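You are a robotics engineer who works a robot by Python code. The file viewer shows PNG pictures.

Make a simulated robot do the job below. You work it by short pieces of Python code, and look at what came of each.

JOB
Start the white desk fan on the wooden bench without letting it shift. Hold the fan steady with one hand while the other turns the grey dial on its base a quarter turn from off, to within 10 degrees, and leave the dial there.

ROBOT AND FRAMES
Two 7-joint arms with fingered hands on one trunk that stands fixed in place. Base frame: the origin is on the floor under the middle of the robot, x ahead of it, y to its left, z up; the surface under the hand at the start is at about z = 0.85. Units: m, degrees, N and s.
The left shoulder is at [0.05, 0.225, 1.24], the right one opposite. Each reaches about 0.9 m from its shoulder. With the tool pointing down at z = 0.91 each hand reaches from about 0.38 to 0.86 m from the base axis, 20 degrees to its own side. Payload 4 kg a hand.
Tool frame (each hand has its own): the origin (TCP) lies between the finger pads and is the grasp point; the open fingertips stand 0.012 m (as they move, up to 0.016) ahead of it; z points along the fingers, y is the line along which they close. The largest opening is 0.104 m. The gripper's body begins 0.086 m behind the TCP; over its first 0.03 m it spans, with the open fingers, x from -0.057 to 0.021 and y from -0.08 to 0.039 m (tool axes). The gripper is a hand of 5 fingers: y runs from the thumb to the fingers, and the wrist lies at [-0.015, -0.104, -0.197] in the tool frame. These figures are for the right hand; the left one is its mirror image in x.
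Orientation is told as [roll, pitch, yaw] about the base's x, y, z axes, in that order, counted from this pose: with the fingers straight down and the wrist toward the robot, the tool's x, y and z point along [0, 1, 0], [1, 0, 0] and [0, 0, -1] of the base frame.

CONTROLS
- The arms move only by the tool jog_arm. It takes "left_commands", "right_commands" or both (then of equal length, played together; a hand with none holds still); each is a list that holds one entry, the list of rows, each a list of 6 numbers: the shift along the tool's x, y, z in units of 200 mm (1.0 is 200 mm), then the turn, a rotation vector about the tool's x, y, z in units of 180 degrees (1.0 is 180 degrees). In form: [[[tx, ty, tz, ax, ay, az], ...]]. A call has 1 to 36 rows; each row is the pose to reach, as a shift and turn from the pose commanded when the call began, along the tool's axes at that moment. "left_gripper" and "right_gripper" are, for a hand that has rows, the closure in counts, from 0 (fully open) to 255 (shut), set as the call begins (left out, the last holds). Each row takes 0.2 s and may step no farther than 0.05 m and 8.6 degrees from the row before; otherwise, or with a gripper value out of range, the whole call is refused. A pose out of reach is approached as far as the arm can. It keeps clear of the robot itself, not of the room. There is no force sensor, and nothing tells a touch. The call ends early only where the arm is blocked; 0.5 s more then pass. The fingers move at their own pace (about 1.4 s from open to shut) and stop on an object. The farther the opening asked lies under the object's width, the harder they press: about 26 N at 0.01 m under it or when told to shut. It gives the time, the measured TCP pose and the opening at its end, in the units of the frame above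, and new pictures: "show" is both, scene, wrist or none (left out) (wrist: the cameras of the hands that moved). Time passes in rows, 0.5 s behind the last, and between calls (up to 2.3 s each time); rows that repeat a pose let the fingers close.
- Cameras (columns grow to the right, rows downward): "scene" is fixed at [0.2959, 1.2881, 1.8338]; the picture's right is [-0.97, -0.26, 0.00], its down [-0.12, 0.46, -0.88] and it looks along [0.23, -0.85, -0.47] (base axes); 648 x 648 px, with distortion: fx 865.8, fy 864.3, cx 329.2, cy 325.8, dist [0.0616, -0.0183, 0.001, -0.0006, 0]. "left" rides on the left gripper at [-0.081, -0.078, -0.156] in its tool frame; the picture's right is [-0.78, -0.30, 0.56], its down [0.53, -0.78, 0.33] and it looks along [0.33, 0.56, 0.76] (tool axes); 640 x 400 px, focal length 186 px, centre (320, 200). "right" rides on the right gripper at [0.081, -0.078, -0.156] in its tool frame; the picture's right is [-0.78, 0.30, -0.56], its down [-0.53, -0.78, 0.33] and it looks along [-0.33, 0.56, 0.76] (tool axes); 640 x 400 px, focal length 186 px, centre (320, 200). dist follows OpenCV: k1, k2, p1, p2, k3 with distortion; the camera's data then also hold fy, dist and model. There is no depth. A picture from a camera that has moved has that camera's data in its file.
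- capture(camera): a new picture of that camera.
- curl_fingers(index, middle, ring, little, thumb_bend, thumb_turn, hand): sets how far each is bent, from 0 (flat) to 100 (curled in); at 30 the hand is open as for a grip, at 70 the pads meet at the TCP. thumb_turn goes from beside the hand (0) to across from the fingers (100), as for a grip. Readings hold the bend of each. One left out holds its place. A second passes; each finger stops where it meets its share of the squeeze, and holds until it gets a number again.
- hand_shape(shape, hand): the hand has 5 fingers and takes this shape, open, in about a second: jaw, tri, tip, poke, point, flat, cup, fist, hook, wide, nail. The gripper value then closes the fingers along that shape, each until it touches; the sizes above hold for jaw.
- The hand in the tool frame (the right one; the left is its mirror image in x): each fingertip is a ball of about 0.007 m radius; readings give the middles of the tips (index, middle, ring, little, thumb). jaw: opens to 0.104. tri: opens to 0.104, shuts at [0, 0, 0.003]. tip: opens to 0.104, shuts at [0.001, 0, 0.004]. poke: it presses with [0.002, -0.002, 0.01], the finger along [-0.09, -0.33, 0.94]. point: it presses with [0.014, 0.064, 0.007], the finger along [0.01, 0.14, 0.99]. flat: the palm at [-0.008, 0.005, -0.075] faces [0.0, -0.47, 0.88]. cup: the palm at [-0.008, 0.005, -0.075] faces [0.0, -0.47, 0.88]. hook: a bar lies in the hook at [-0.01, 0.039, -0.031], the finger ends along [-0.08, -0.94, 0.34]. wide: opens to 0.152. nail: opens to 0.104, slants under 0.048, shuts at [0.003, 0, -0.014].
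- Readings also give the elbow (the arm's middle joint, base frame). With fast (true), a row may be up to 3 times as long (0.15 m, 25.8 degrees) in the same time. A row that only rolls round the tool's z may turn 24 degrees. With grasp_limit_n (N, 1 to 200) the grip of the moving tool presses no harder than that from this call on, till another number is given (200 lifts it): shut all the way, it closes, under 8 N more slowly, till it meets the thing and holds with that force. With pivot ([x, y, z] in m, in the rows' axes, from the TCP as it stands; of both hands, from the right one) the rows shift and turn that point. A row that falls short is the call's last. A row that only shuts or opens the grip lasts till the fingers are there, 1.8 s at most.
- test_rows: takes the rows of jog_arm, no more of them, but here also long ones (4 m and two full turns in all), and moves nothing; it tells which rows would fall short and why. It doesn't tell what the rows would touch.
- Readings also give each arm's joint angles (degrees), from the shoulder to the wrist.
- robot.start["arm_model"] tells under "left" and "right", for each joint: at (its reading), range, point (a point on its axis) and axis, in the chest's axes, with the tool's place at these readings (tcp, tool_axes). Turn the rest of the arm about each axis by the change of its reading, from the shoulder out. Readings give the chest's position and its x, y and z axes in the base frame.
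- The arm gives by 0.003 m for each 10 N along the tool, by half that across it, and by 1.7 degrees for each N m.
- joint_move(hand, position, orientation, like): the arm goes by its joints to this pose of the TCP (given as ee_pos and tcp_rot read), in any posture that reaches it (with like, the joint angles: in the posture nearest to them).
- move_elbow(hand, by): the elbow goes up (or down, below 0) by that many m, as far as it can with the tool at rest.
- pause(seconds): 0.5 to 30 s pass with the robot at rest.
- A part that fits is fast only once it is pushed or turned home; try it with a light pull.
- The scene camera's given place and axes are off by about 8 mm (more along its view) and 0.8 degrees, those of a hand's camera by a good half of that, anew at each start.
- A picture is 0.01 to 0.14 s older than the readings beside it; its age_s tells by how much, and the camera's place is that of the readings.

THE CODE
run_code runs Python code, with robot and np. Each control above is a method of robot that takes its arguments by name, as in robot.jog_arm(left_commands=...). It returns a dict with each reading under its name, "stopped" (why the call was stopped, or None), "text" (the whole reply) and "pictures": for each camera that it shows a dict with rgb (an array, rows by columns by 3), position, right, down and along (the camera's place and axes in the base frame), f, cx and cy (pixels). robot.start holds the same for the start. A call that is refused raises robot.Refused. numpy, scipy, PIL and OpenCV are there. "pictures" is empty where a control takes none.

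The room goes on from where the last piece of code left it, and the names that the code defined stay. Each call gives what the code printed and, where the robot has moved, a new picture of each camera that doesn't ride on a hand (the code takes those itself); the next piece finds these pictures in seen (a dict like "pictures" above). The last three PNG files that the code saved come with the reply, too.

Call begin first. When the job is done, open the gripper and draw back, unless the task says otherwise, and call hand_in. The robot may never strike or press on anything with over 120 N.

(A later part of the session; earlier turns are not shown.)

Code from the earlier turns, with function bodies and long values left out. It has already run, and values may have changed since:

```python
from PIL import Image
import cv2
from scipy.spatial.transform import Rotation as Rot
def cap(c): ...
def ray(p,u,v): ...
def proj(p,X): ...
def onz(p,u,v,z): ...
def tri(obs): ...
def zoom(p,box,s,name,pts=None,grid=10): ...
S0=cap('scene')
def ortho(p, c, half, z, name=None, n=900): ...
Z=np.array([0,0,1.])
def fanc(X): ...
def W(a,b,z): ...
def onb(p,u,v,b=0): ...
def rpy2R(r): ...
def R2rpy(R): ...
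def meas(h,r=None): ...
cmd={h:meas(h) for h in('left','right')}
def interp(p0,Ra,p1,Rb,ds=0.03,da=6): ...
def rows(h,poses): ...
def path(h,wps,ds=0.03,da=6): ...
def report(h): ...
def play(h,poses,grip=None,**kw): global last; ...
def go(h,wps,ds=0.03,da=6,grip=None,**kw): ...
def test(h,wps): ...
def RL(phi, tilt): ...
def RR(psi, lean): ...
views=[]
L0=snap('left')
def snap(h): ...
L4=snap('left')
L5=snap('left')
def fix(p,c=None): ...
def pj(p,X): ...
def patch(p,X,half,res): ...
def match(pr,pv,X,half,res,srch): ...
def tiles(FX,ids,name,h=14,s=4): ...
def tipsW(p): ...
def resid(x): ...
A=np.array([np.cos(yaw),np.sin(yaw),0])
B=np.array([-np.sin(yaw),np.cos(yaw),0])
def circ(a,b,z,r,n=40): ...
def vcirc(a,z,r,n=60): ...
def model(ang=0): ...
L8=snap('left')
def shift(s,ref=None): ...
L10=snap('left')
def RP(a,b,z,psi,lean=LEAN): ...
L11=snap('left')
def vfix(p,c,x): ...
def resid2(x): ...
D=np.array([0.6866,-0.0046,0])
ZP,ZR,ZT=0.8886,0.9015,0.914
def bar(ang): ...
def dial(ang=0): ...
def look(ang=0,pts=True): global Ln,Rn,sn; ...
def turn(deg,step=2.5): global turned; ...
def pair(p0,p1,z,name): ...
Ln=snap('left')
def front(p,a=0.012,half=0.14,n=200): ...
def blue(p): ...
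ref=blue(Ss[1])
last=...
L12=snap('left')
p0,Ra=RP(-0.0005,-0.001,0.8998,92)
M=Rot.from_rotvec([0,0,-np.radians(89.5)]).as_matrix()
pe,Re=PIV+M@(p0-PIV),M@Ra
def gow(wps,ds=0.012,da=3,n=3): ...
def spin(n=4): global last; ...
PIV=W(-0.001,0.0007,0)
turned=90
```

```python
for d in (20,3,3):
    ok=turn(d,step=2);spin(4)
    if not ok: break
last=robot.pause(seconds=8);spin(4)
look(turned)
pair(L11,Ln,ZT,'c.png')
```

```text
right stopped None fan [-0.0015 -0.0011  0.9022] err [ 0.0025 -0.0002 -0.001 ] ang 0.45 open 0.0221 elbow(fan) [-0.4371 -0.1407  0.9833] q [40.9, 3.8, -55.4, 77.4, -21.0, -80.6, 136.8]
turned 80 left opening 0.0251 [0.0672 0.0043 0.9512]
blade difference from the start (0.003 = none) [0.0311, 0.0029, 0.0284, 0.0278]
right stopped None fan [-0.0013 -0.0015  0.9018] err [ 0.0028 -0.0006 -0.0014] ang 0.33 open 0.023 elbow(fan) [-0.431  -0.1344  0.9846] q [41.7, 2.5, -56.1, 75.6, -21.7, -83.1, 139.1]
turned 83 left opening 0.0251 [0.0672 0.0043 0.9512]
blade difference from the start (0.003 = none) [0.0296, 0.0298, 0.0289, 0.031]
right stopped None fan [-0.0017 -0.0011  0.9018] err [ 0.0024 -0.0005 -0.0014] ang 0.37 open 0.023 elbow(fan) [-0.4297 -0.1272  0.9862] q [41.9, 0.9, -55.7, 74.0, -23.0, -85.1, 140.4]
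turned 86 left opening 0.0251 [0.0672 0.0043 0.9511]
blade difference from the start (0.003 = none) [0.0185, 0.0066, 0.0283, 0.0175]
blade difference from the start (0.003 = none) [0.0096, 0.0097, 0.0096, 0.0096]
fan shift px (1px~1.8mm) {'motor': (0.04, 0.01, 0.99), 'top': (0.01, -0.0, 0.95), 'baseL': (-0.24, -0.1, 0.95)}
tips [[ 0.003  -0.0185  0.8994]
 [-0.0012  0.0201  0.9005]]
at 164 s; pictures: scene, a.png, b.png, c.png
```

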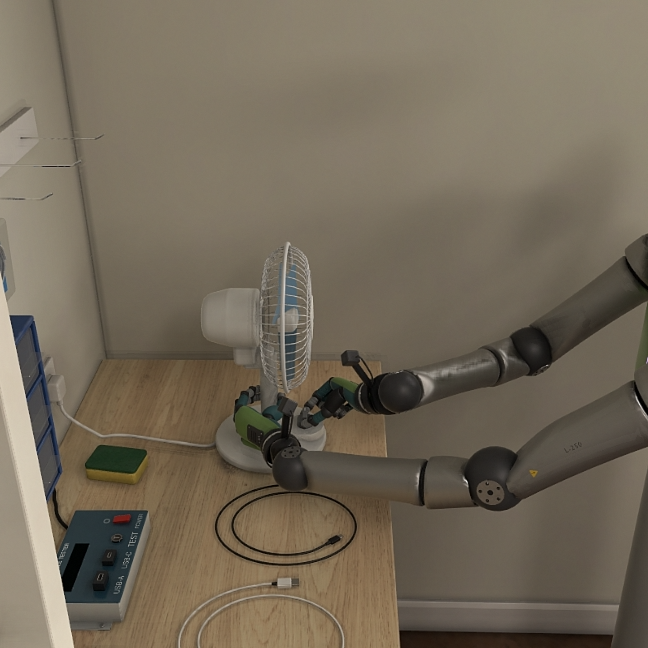

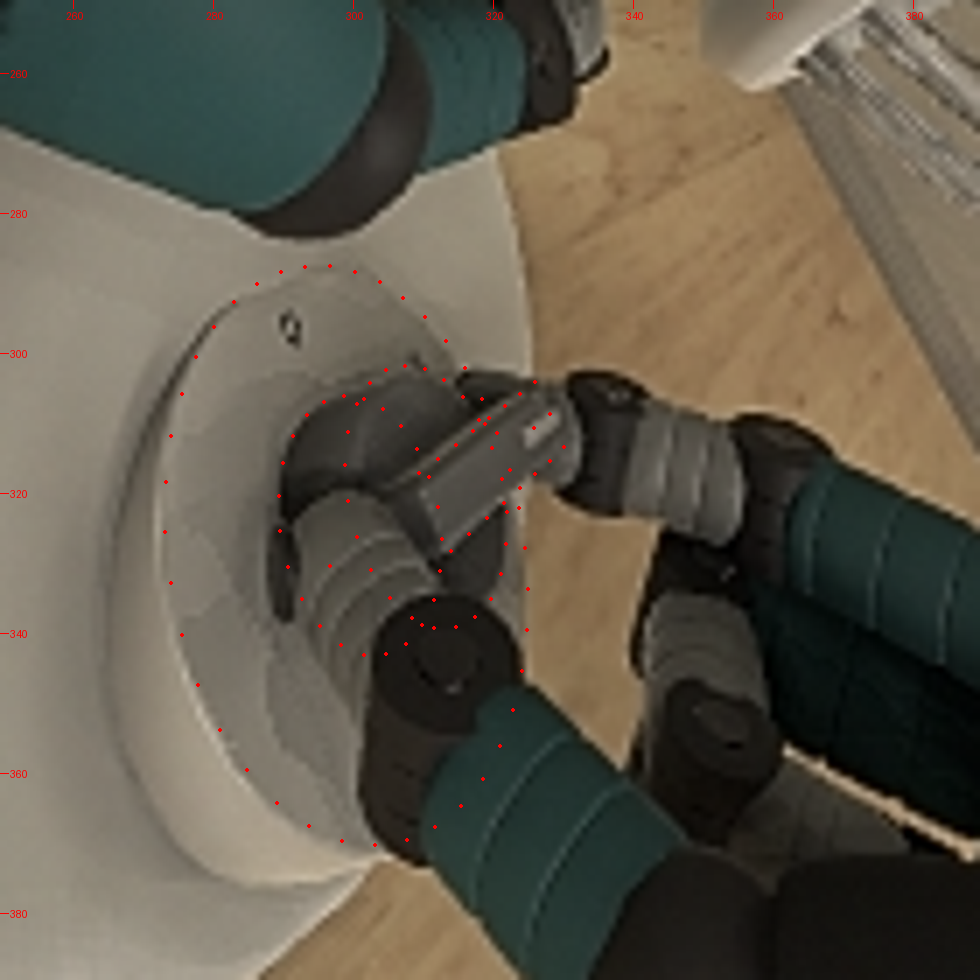

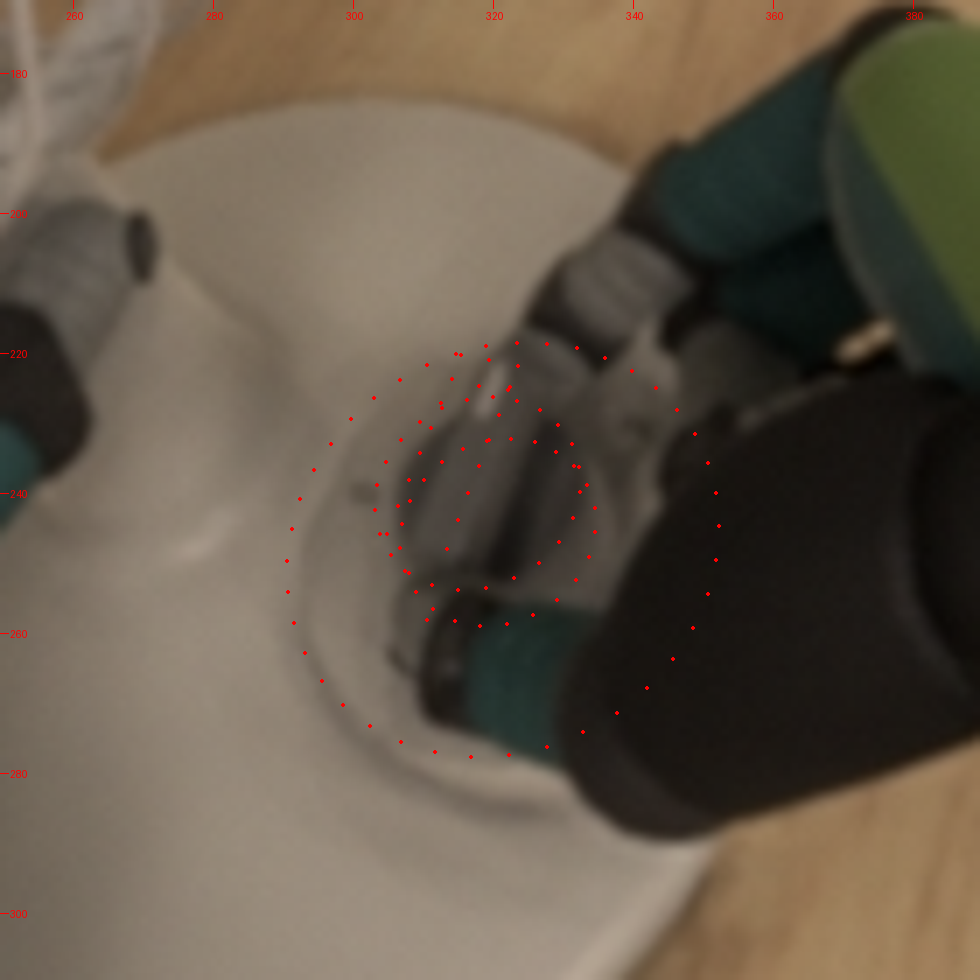

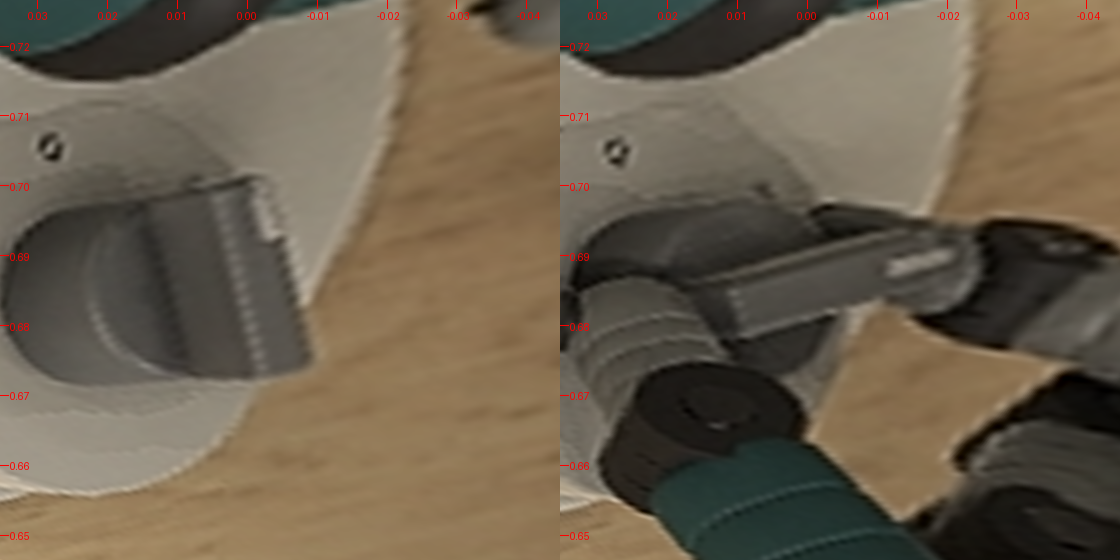

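```python
spin(3)
log=[]
for d in (-2,-2,-2):
    turn(d,step=1);spin(3)
    last=robot.pause(seconds=12);spin(4)
    log.append((turned,snap('left')))
o=Image.new('RGB',(1500,500))
for k,(t,v) in enumerate(log): o.paste(ortho(fix(v),D,0.025,ZT,n=500),(500*k,0))
o.save('a.png')
```

```text
blade difference from the start (0.003 = none) [0.0097, 0.0097, 0.0095]
right stopped None fan [-0.0017 -0.001   0.9018] err [ 0.0023 -0.0003 -0.0014] ang 0.71 open 0.023 elbow(fan) [-0.4336 -0.1289  0.9867] q [41.7, 1.8, -55.8, 75.1, -22.3, -83.9, 139.4]
turned 84 left opening 0.0251 [0.0673 0.0043 0.9512]
blade difference from the start (0.003 = none) [0.0095, 0.0095, 0.0095]
blade difference from the start (0.003 = none) [0.0095, 0.0095, 0.0096, 0.0096]
right stopped None fan [-0.003  -0.0013  0.9025] err [ 0.001  -0.0008 -0.0007] ang 0.46 open 0.0238 elbow(fan) [-0.4327 -0.1338  0.9835] q [41.4, 2.9, -55.8, 76.2, -21.5, -82.2, 138.3]
turned 82 left opening 0.0237 [0.0671 0.0045 0.9513]
blade difference from the start (0.003 = none) [0.0305, 0.029, 0.0283]
blade difference from the start (0.003 = none) [0.0244, 0.0057, 0.0094, 0.0124]
right stopped None fan [-0.002  -0.0019  0.9028] err [ 0.0021 -0.0011 -0.0004] ang 0.65 open 0.0239 elbow(fan) [-0.4323 -0.1419  0.9814] q [41.2, 3.9, -55.8, 77.3, -20.7, -80.9, 137.2]
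turned 80 left opening 0.0243 [0.0671 0.0045 0.9513]
blade difference from the start (0.003 = none) [0.0183, 0.0305, 0.0302]
blade difference from the start (0.003 = none) [0.0123, 0.0299, 0.0297, 0.0222]
at 216 s; pictures: scene, a.png
```

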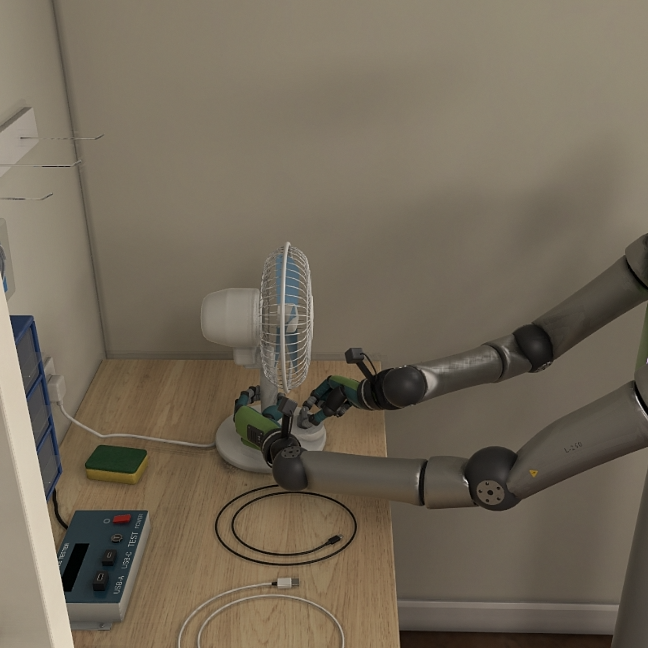

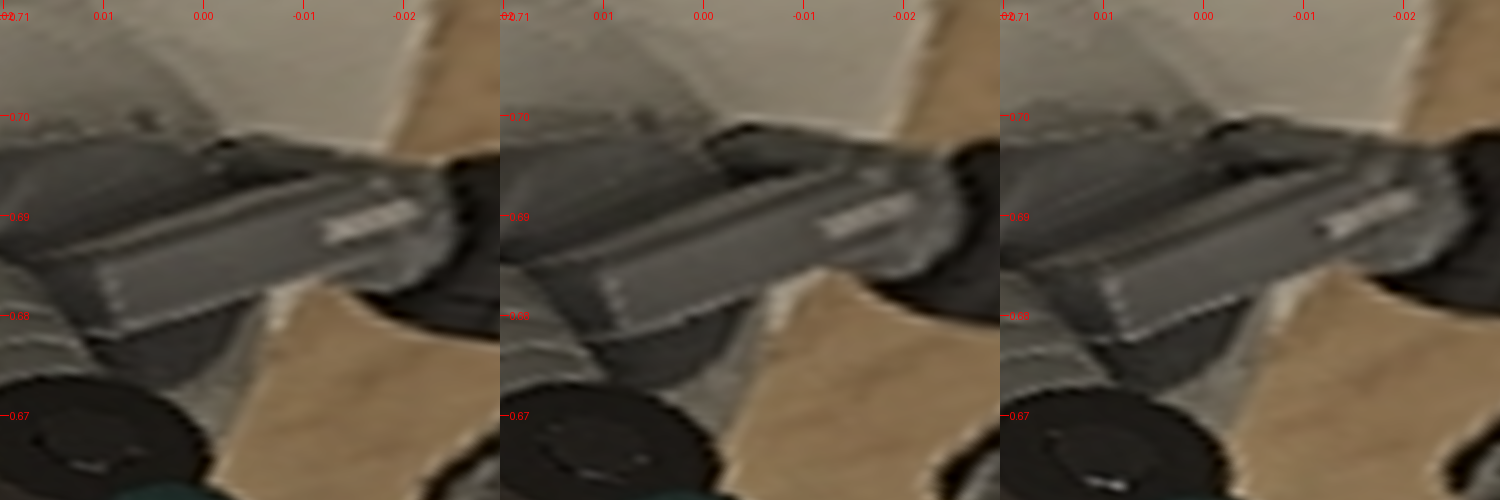

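```python
def barang(p,guess,half=0.0105,wid=0.0075,c=None):
    # direction of the bar's top edges (base azimuth), by the sharpest cross profile
    q=fix(p);gray=cv2.cvtColor(p['rgb'],cv2.COLOR_RGB2GRAY).astype(np.float32)
    c=D+ZT*Z if c is None else c
    s_=np.linspace(-half,half,43);t_=np.linspace(-wid,wid,76);S_,T_=np.meshgrid(s_,t_)
    best=[]
    angs=guess+np.arange(-6,6.01,0.1)
    for a in angs:
        u=np.array([np.cos(np.radians(a)),np.sin(np.radians(a)),0]);v=np.cross(Z,u)
        uv=pj(q,c+S_.reshape(-1,1)*u+T_.reshape(-1,1)*v).reshape(*S_.shape,2)
        from scipy.ndimage import map_coordinates
        im=map_coordinates(gray,[uv[...,1],uv[...,0]],order=3,prefilter=False)
        g=np.diff(im,axis=0);g=g/(np.abs(g)+1.0)
        best.append(np.sum(g.mean(1)**2))
    best=np.array(best);k=np.argmax(best);w=slice(max(0,k-15),k+16)
    co=np.polyfit(angs[w],best[w],2);return round(float(-co[1]/2/co[0]),2)
print('start',[barang(p,12.5) for p in(L5,L4,L8,L10,L11,L0)])
print('released first time',barang(views[47],-77),barang(L12,-77))
for t,v in log: print(t,barang(v,13-t,half=0.008,c=D+ZT*Z+0.003*B),barang(v,13-t,half=0.009))
m0=onz(fix(L5),445.6,125,ZP);m2=onz(fix(L5),517.7,134.7,ZP)
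print('chord 0->2 azimuth',np.degrees(np.arctan2(*(m2-m0)[[1,0]])),'=> mark 0 at',np.degrees(np.arctan2(*(m2-m0)[[1,0]]))+150)
```

```text
start [15.56, 12.61, 13.64, 13.51, 13.21, 22.38]
released first time -79.49 -78.63
84 -74.02 -74.52
82 -71.49 -72.17
80 -70.27 -71.29
chord 0->2 azimuth -135.67782989594906 => mark 0 at 14.32217010405094
at 216 s; pictures: none, as the robot has not moved
```

```python
turn(2.3,step=0.8)
last=robot.pause(seconds=10);spin(4)
play('right',[cmd['right']]*4,grip=145)
p,Rm=cmd['right']
gow([(p-0.02*A+0.008*Z,Rm),(p-0.06*A+0.025*Z,Rm)],ds=0.008)
last=robot.pause(seconds=15);spin(5)
Ln=snap('left');Rn=snap('right');shift(snap('scene'))
print(barang(Ln,-70))
o=Image.new('RGB',(1400,700));o.paste(ortho(fix(L11),D,0.025,ZT,n=700),(0,0));o.paste(ortho(fix(Ln),D,0.025,ZT,n=700),(700,0));o.save('a.png')
```

```text
right stopped None fan [-0.002  -0.0013  0.9031] err [ 0.002  -0.0006 -0.0001] ang 0.42 open 0.0238 elbow(fan) [-0.4339 -0.1314  0.9823] q [41.4, 2.6, -55.6, 76.0, -21.7, -82.5, 138.2]
turned 82.3 left opening 0.0242 [0.0672 0.0044 0.9513]
blade difference from the start (0.003 = none) [0.0292, 0.0253, 0.0252, 0.031]
right stopped None fan [-0.0022 -0.0014  0.9026] err [ 0.0018 -0.0007 -0.0006] ang 0.42 open 0.0443 elbow(fan) [-0.4335 -0.1321  0.9837] q [41.3, 2.7, -55.5, 76.1, -21.8, -82.4, 138.2]
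right stopped None fan [-0.023  -0.0013  0.9091] err [ 0.0011 -0.0008 -0.0021] ang 0.33 open 0.0444 elbow(fan) [-0.4422 -0.1461  0.9779] q [39.8, 4.7, -56.4, 82.2, -21.7, -86.0, 137.7]
right stopped None fan [-0.0434 -0.0007  0.9195] err [ 0.0006 -0.0003 -0.0002] ang 0.42 open 0.0444 elbow(fan) [-0.4531 -0.1535  0.9726] q [38.0, 6.3, -56.2, 87.8, -22.2, -89.1, 136.6]
right stopped None fan [-0.0632 -0.002   0.9281] err [ 0.001  -0.0015 -0.0001] ang 0.42 open 0.0444 elbow(fan) [-0.4625 -0.1606  0.9641] q [36.5, 7.6, -56.0, 92.9, -22.7, -92.1, 135.3]
blade difference from the start (0.003 = none) [0.0159, 0.0306, 0.0307, 0.0154, 0.014]
fan shift px (1px~1.8mm) {'motor': (0.01, 0.07, 0.94), 'top': (-0.05, 0.01, 0.9), 'baseL': (-0.28, -0.1, 0.95)}
-71.9
at 256 s; pictures: scene, a.png
```

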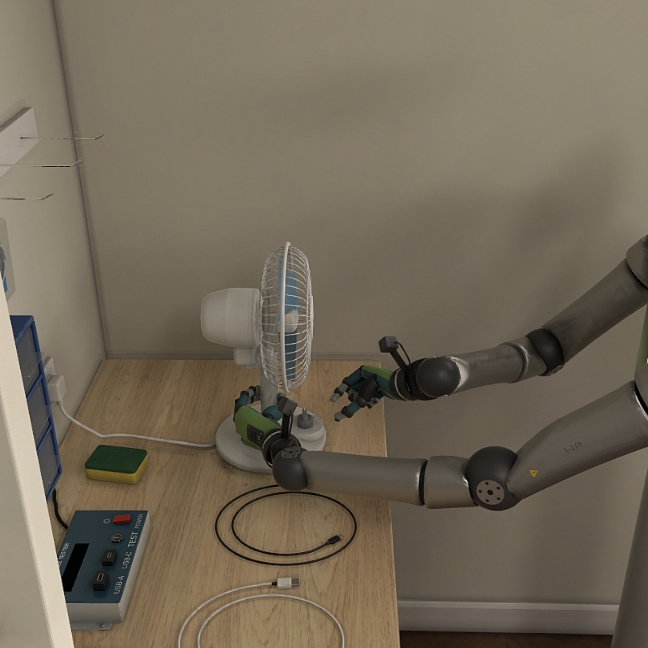

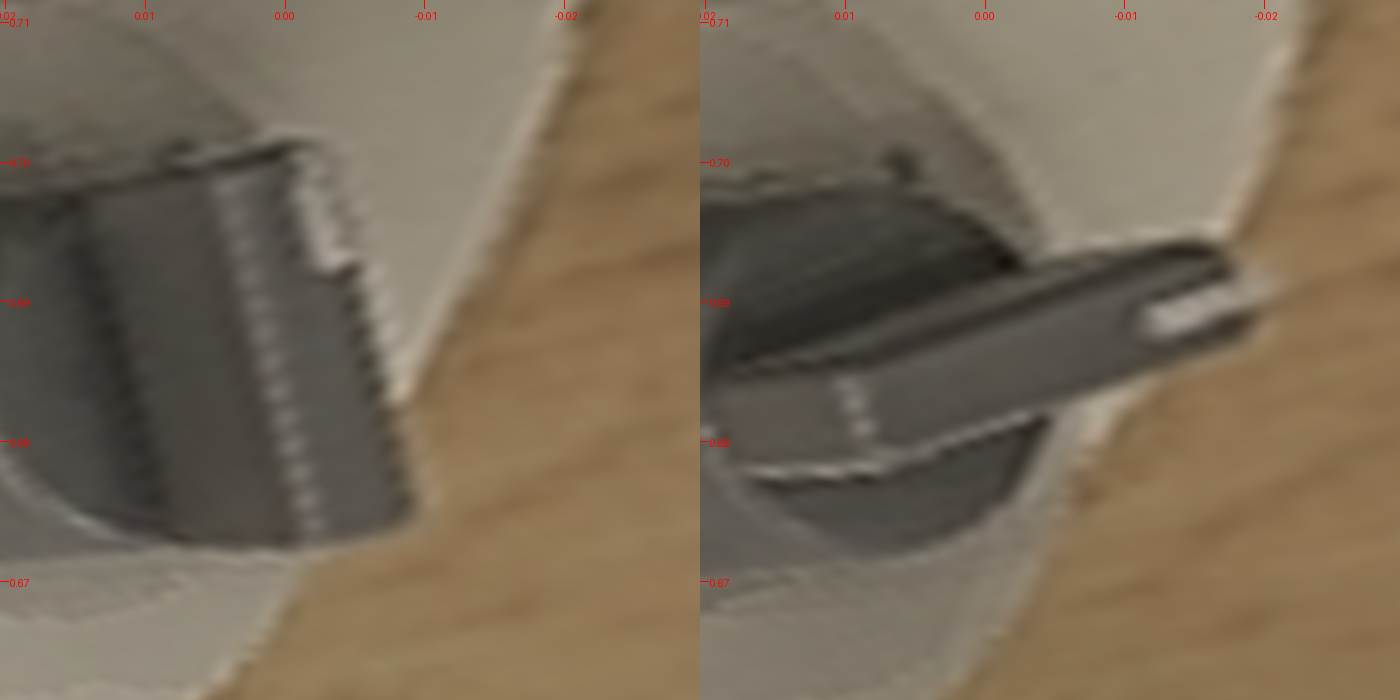

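```python
play('left',[cmd['left']]*5,grip=70)
p,Rm=cmd['left']
go('left',[(p-0.10*Rm[:,2],Rm)],ds=0.012)
go('left',[(W(0.03,0.17,0.97),RL(3,15)),(W(-0.07,0.24,1.02),RL(0,35))],ds=0.02,da=5)
last=robot.move_elbow(hand='right',by=-0.05);report('right')
gow([RP(-0.11,-0.005,0.96,20),RP(-0.15,-0.005,0.985,25)],n=2)
play('right',[cmd['right']]*5,grip=0,grasp_limit_n=200)
play('left',[cmd['left']]*3,grip=0,grasp_limit_n=200)
last=robot.pause(seconds=15);spin(5)
out=Image.new('RGB',(1200,260))
for i,t in enumerate((0.5,0.6,0.7,0.55)):
    last=robot.pause(seconds=t);Rn=snap('right')
    out.paste(Image.fromarray(Rn['rgb']).crop((0,0,300,260)),(300*i,0))
out.save('a.png')
s=snap('scene');shift(s);Ln=snap('left')
ortho(fix(Ln),D,0.04,ZT,'b.png',n=560)
Image.blend(Image.fromarray(S0['rgb']),Image.fromarray(s['rgb']),0.5).crop((0,220,420,648)).resize((1050,1070),Image.BICUBIC).save('c.png')
```

```text
left stopped None fan [0.0672 0.0043 0.9511] err [-0.0007  0.0015  0.0011] ang 0.52 open 0.0773 elbow(fan) [-0.3141  0.3074  1.0167] q [46.6, 1.4, -9.9, 35.8, 102.0, -46.7, -11.0]
left stopped None fan [0.0845 0.1019 0.9588] err [-0.0006  0.0008  0.0018] ang 0.52 open 0.0773 elbow(fan) [-0.3028  0.3608  1.0178] q [46.9, 10.3, -9.1, 36.1, 105.8, -54.3, -9.9]
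left stopped None fan [-0.0709  0.2398  1.0195] err [-0.0008 -0.0004 -0.0005] ang 0.37 open 0.0773 elbow(fan) [-0.4364  0.5887  1.0209] q [17.4, 48.1, -13.8, 110.2, 66.0, -47.4, 54.3]
right stopped None fan [-0.0632 -0.0021  0.9277] err [ 0.0011 -0.0016 -0.0005] ang 0.46 open 0.0444 elbow(fan) [-0.4988 -0.0917  0.932 ] q [25.8, -1.9, -40.9, 92.9, -36.0, -84.6, 122.1]
right stopped None fan [-0.0819 -0.0046  0.9409] err [ 0.0017 -0.0013 -0.001 ] ang 0.38 open 0.0444 elbow(fan) [-0.5106 -0.1258  0.9316] q [25.4, 3.1, -43.5, 100.4, -31.2, -86.5, 120.3]
right stopped None fan [-0.1013 -0.0058  0.9543] err [ 0.0013  0.0001 -0.0012] ang 0.20 open 0.0444 elbow(fan) [-0.5133 -0.156   0.9364] q [26.2, 8.4, -46.2, 106.8, -25.9, -88.3, 119.7]
right stopped None fan [-0.1187 -0.0079  0.9671] err [ 0.0037 -0.0002 -0.0015] ang 0.15 open 0.0444 elbow(fan) [-0.5233 -0.1671  0.9328] q [25.0, 10.8, -45.5, 112.7, -23.5, -88.9, 116.4]
right stopped None fan [-0.141  -0.0082  0.9826] err [ 0.0014 -0.0009  0.0015] ang 0.27 open 0.0444 elbow(fan) [-0.5306 -0.178   0.9306] q [24.2, 13.0, -45.8, 118.3, -21.6, -90.8, 114.6]
right stopped None fan [-0.15   -0.0081  0.989 ] err [ 0.0023 -0.0005  0.0016] ang 0.28 open 0.0444 elbow(fan) [-0.5342 -0.1863  0.934 ] q [23.8, 13.8, -45.4, 120.7, -20.3, -91.3, 113.3]
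right stopped None fan [-0.1501 -0.008   0.989 ] err [ 0.0022 -0.0004  0.0016] ang 0.37 open 0.0976 elbow(fan) [-0.5342 -0.1863  0.934 ] q [23.8, 13.8, -45.4, 120.7, -20.3, -91.2, 113.3]
left stopped None fan [-0.0706  0.24    1.0195] err [-0.0006 -0.0001 -0.0005] ang 0.45 open 0.0963 elbow(fan) [-0.4364  0.5887  1.0209] q [17.4, 48.1, -13.8, 110.0, 66.3, -47.3, 54.0]
blade difference from the start (0.003 = none) [0.0245, 0.0233, 0.0222, 0.0208, 0.026]
fan shift px (1px~1.8mm) {'motor': (-0.01, 0.06, 0.94), 'top': (-0.05, 0.01, 0.89), 'baseL': (-0.04, -0.09, 0.99)}
at 303 s; pictures: scene, a.png, b.png, c.png
```

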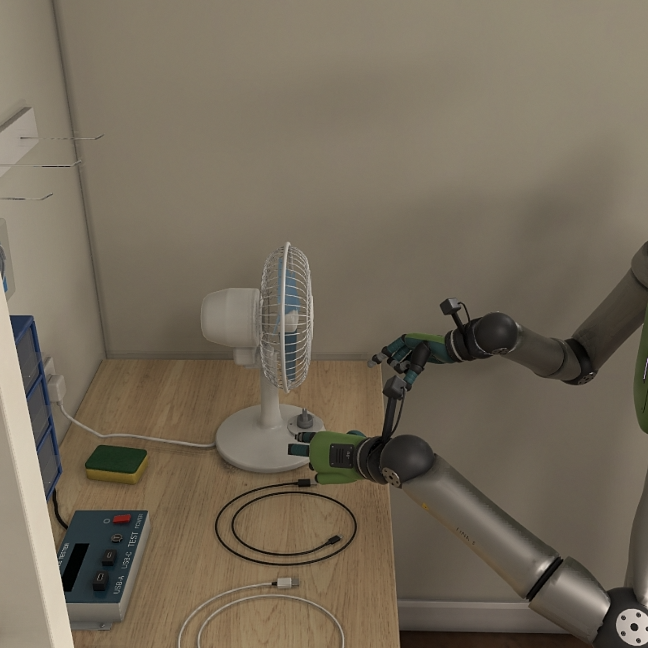

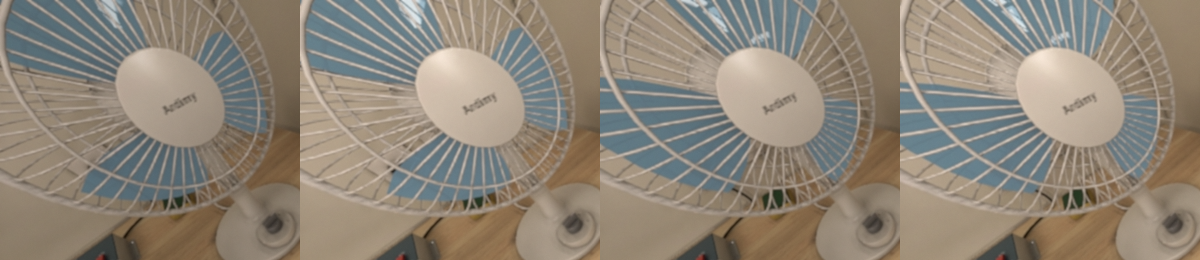

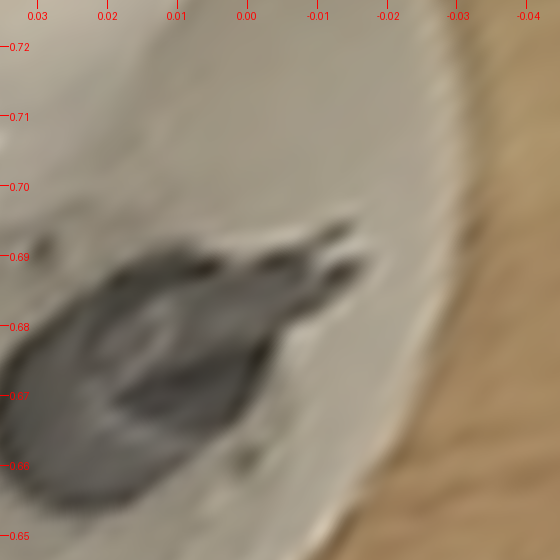

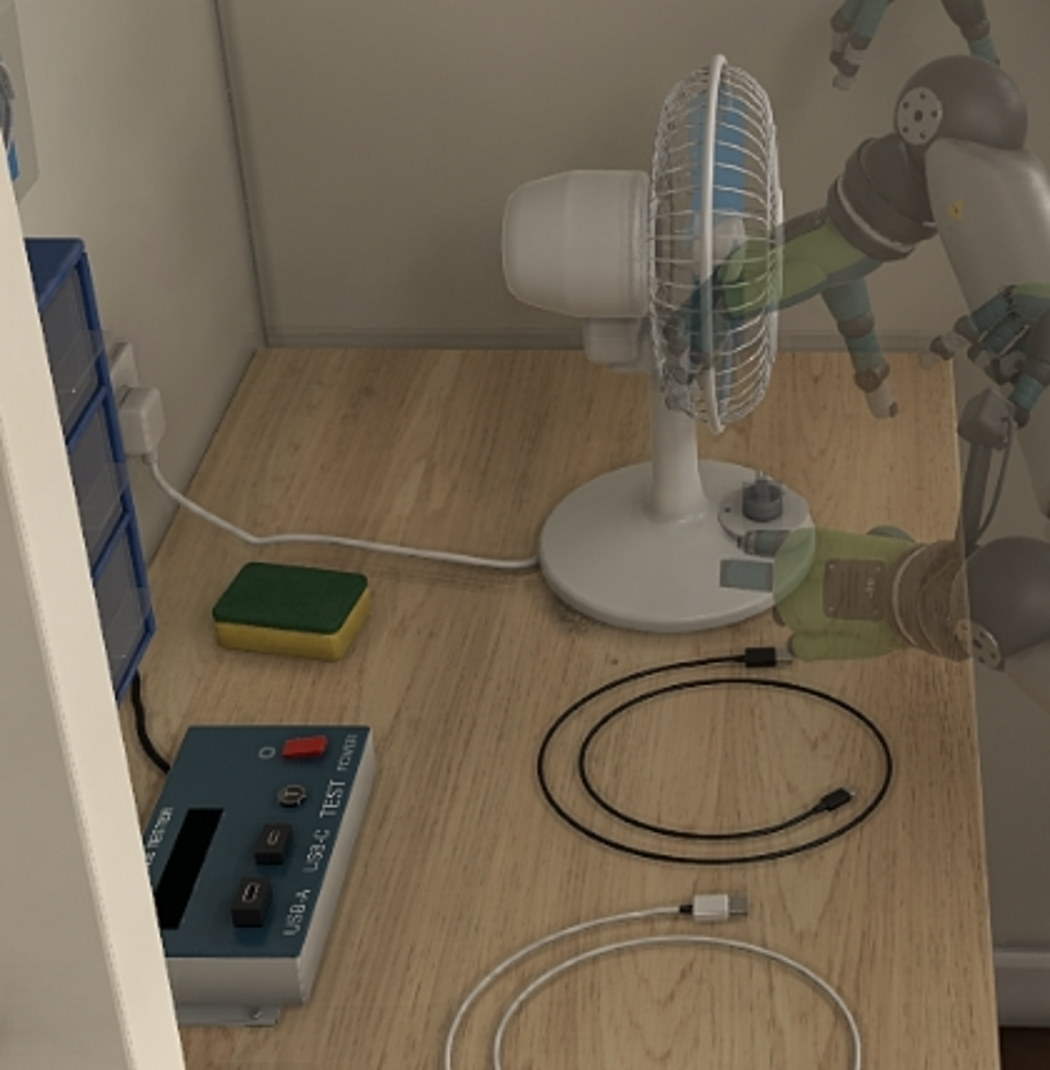

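Request:
hand_in()

```text
Handed in.
```

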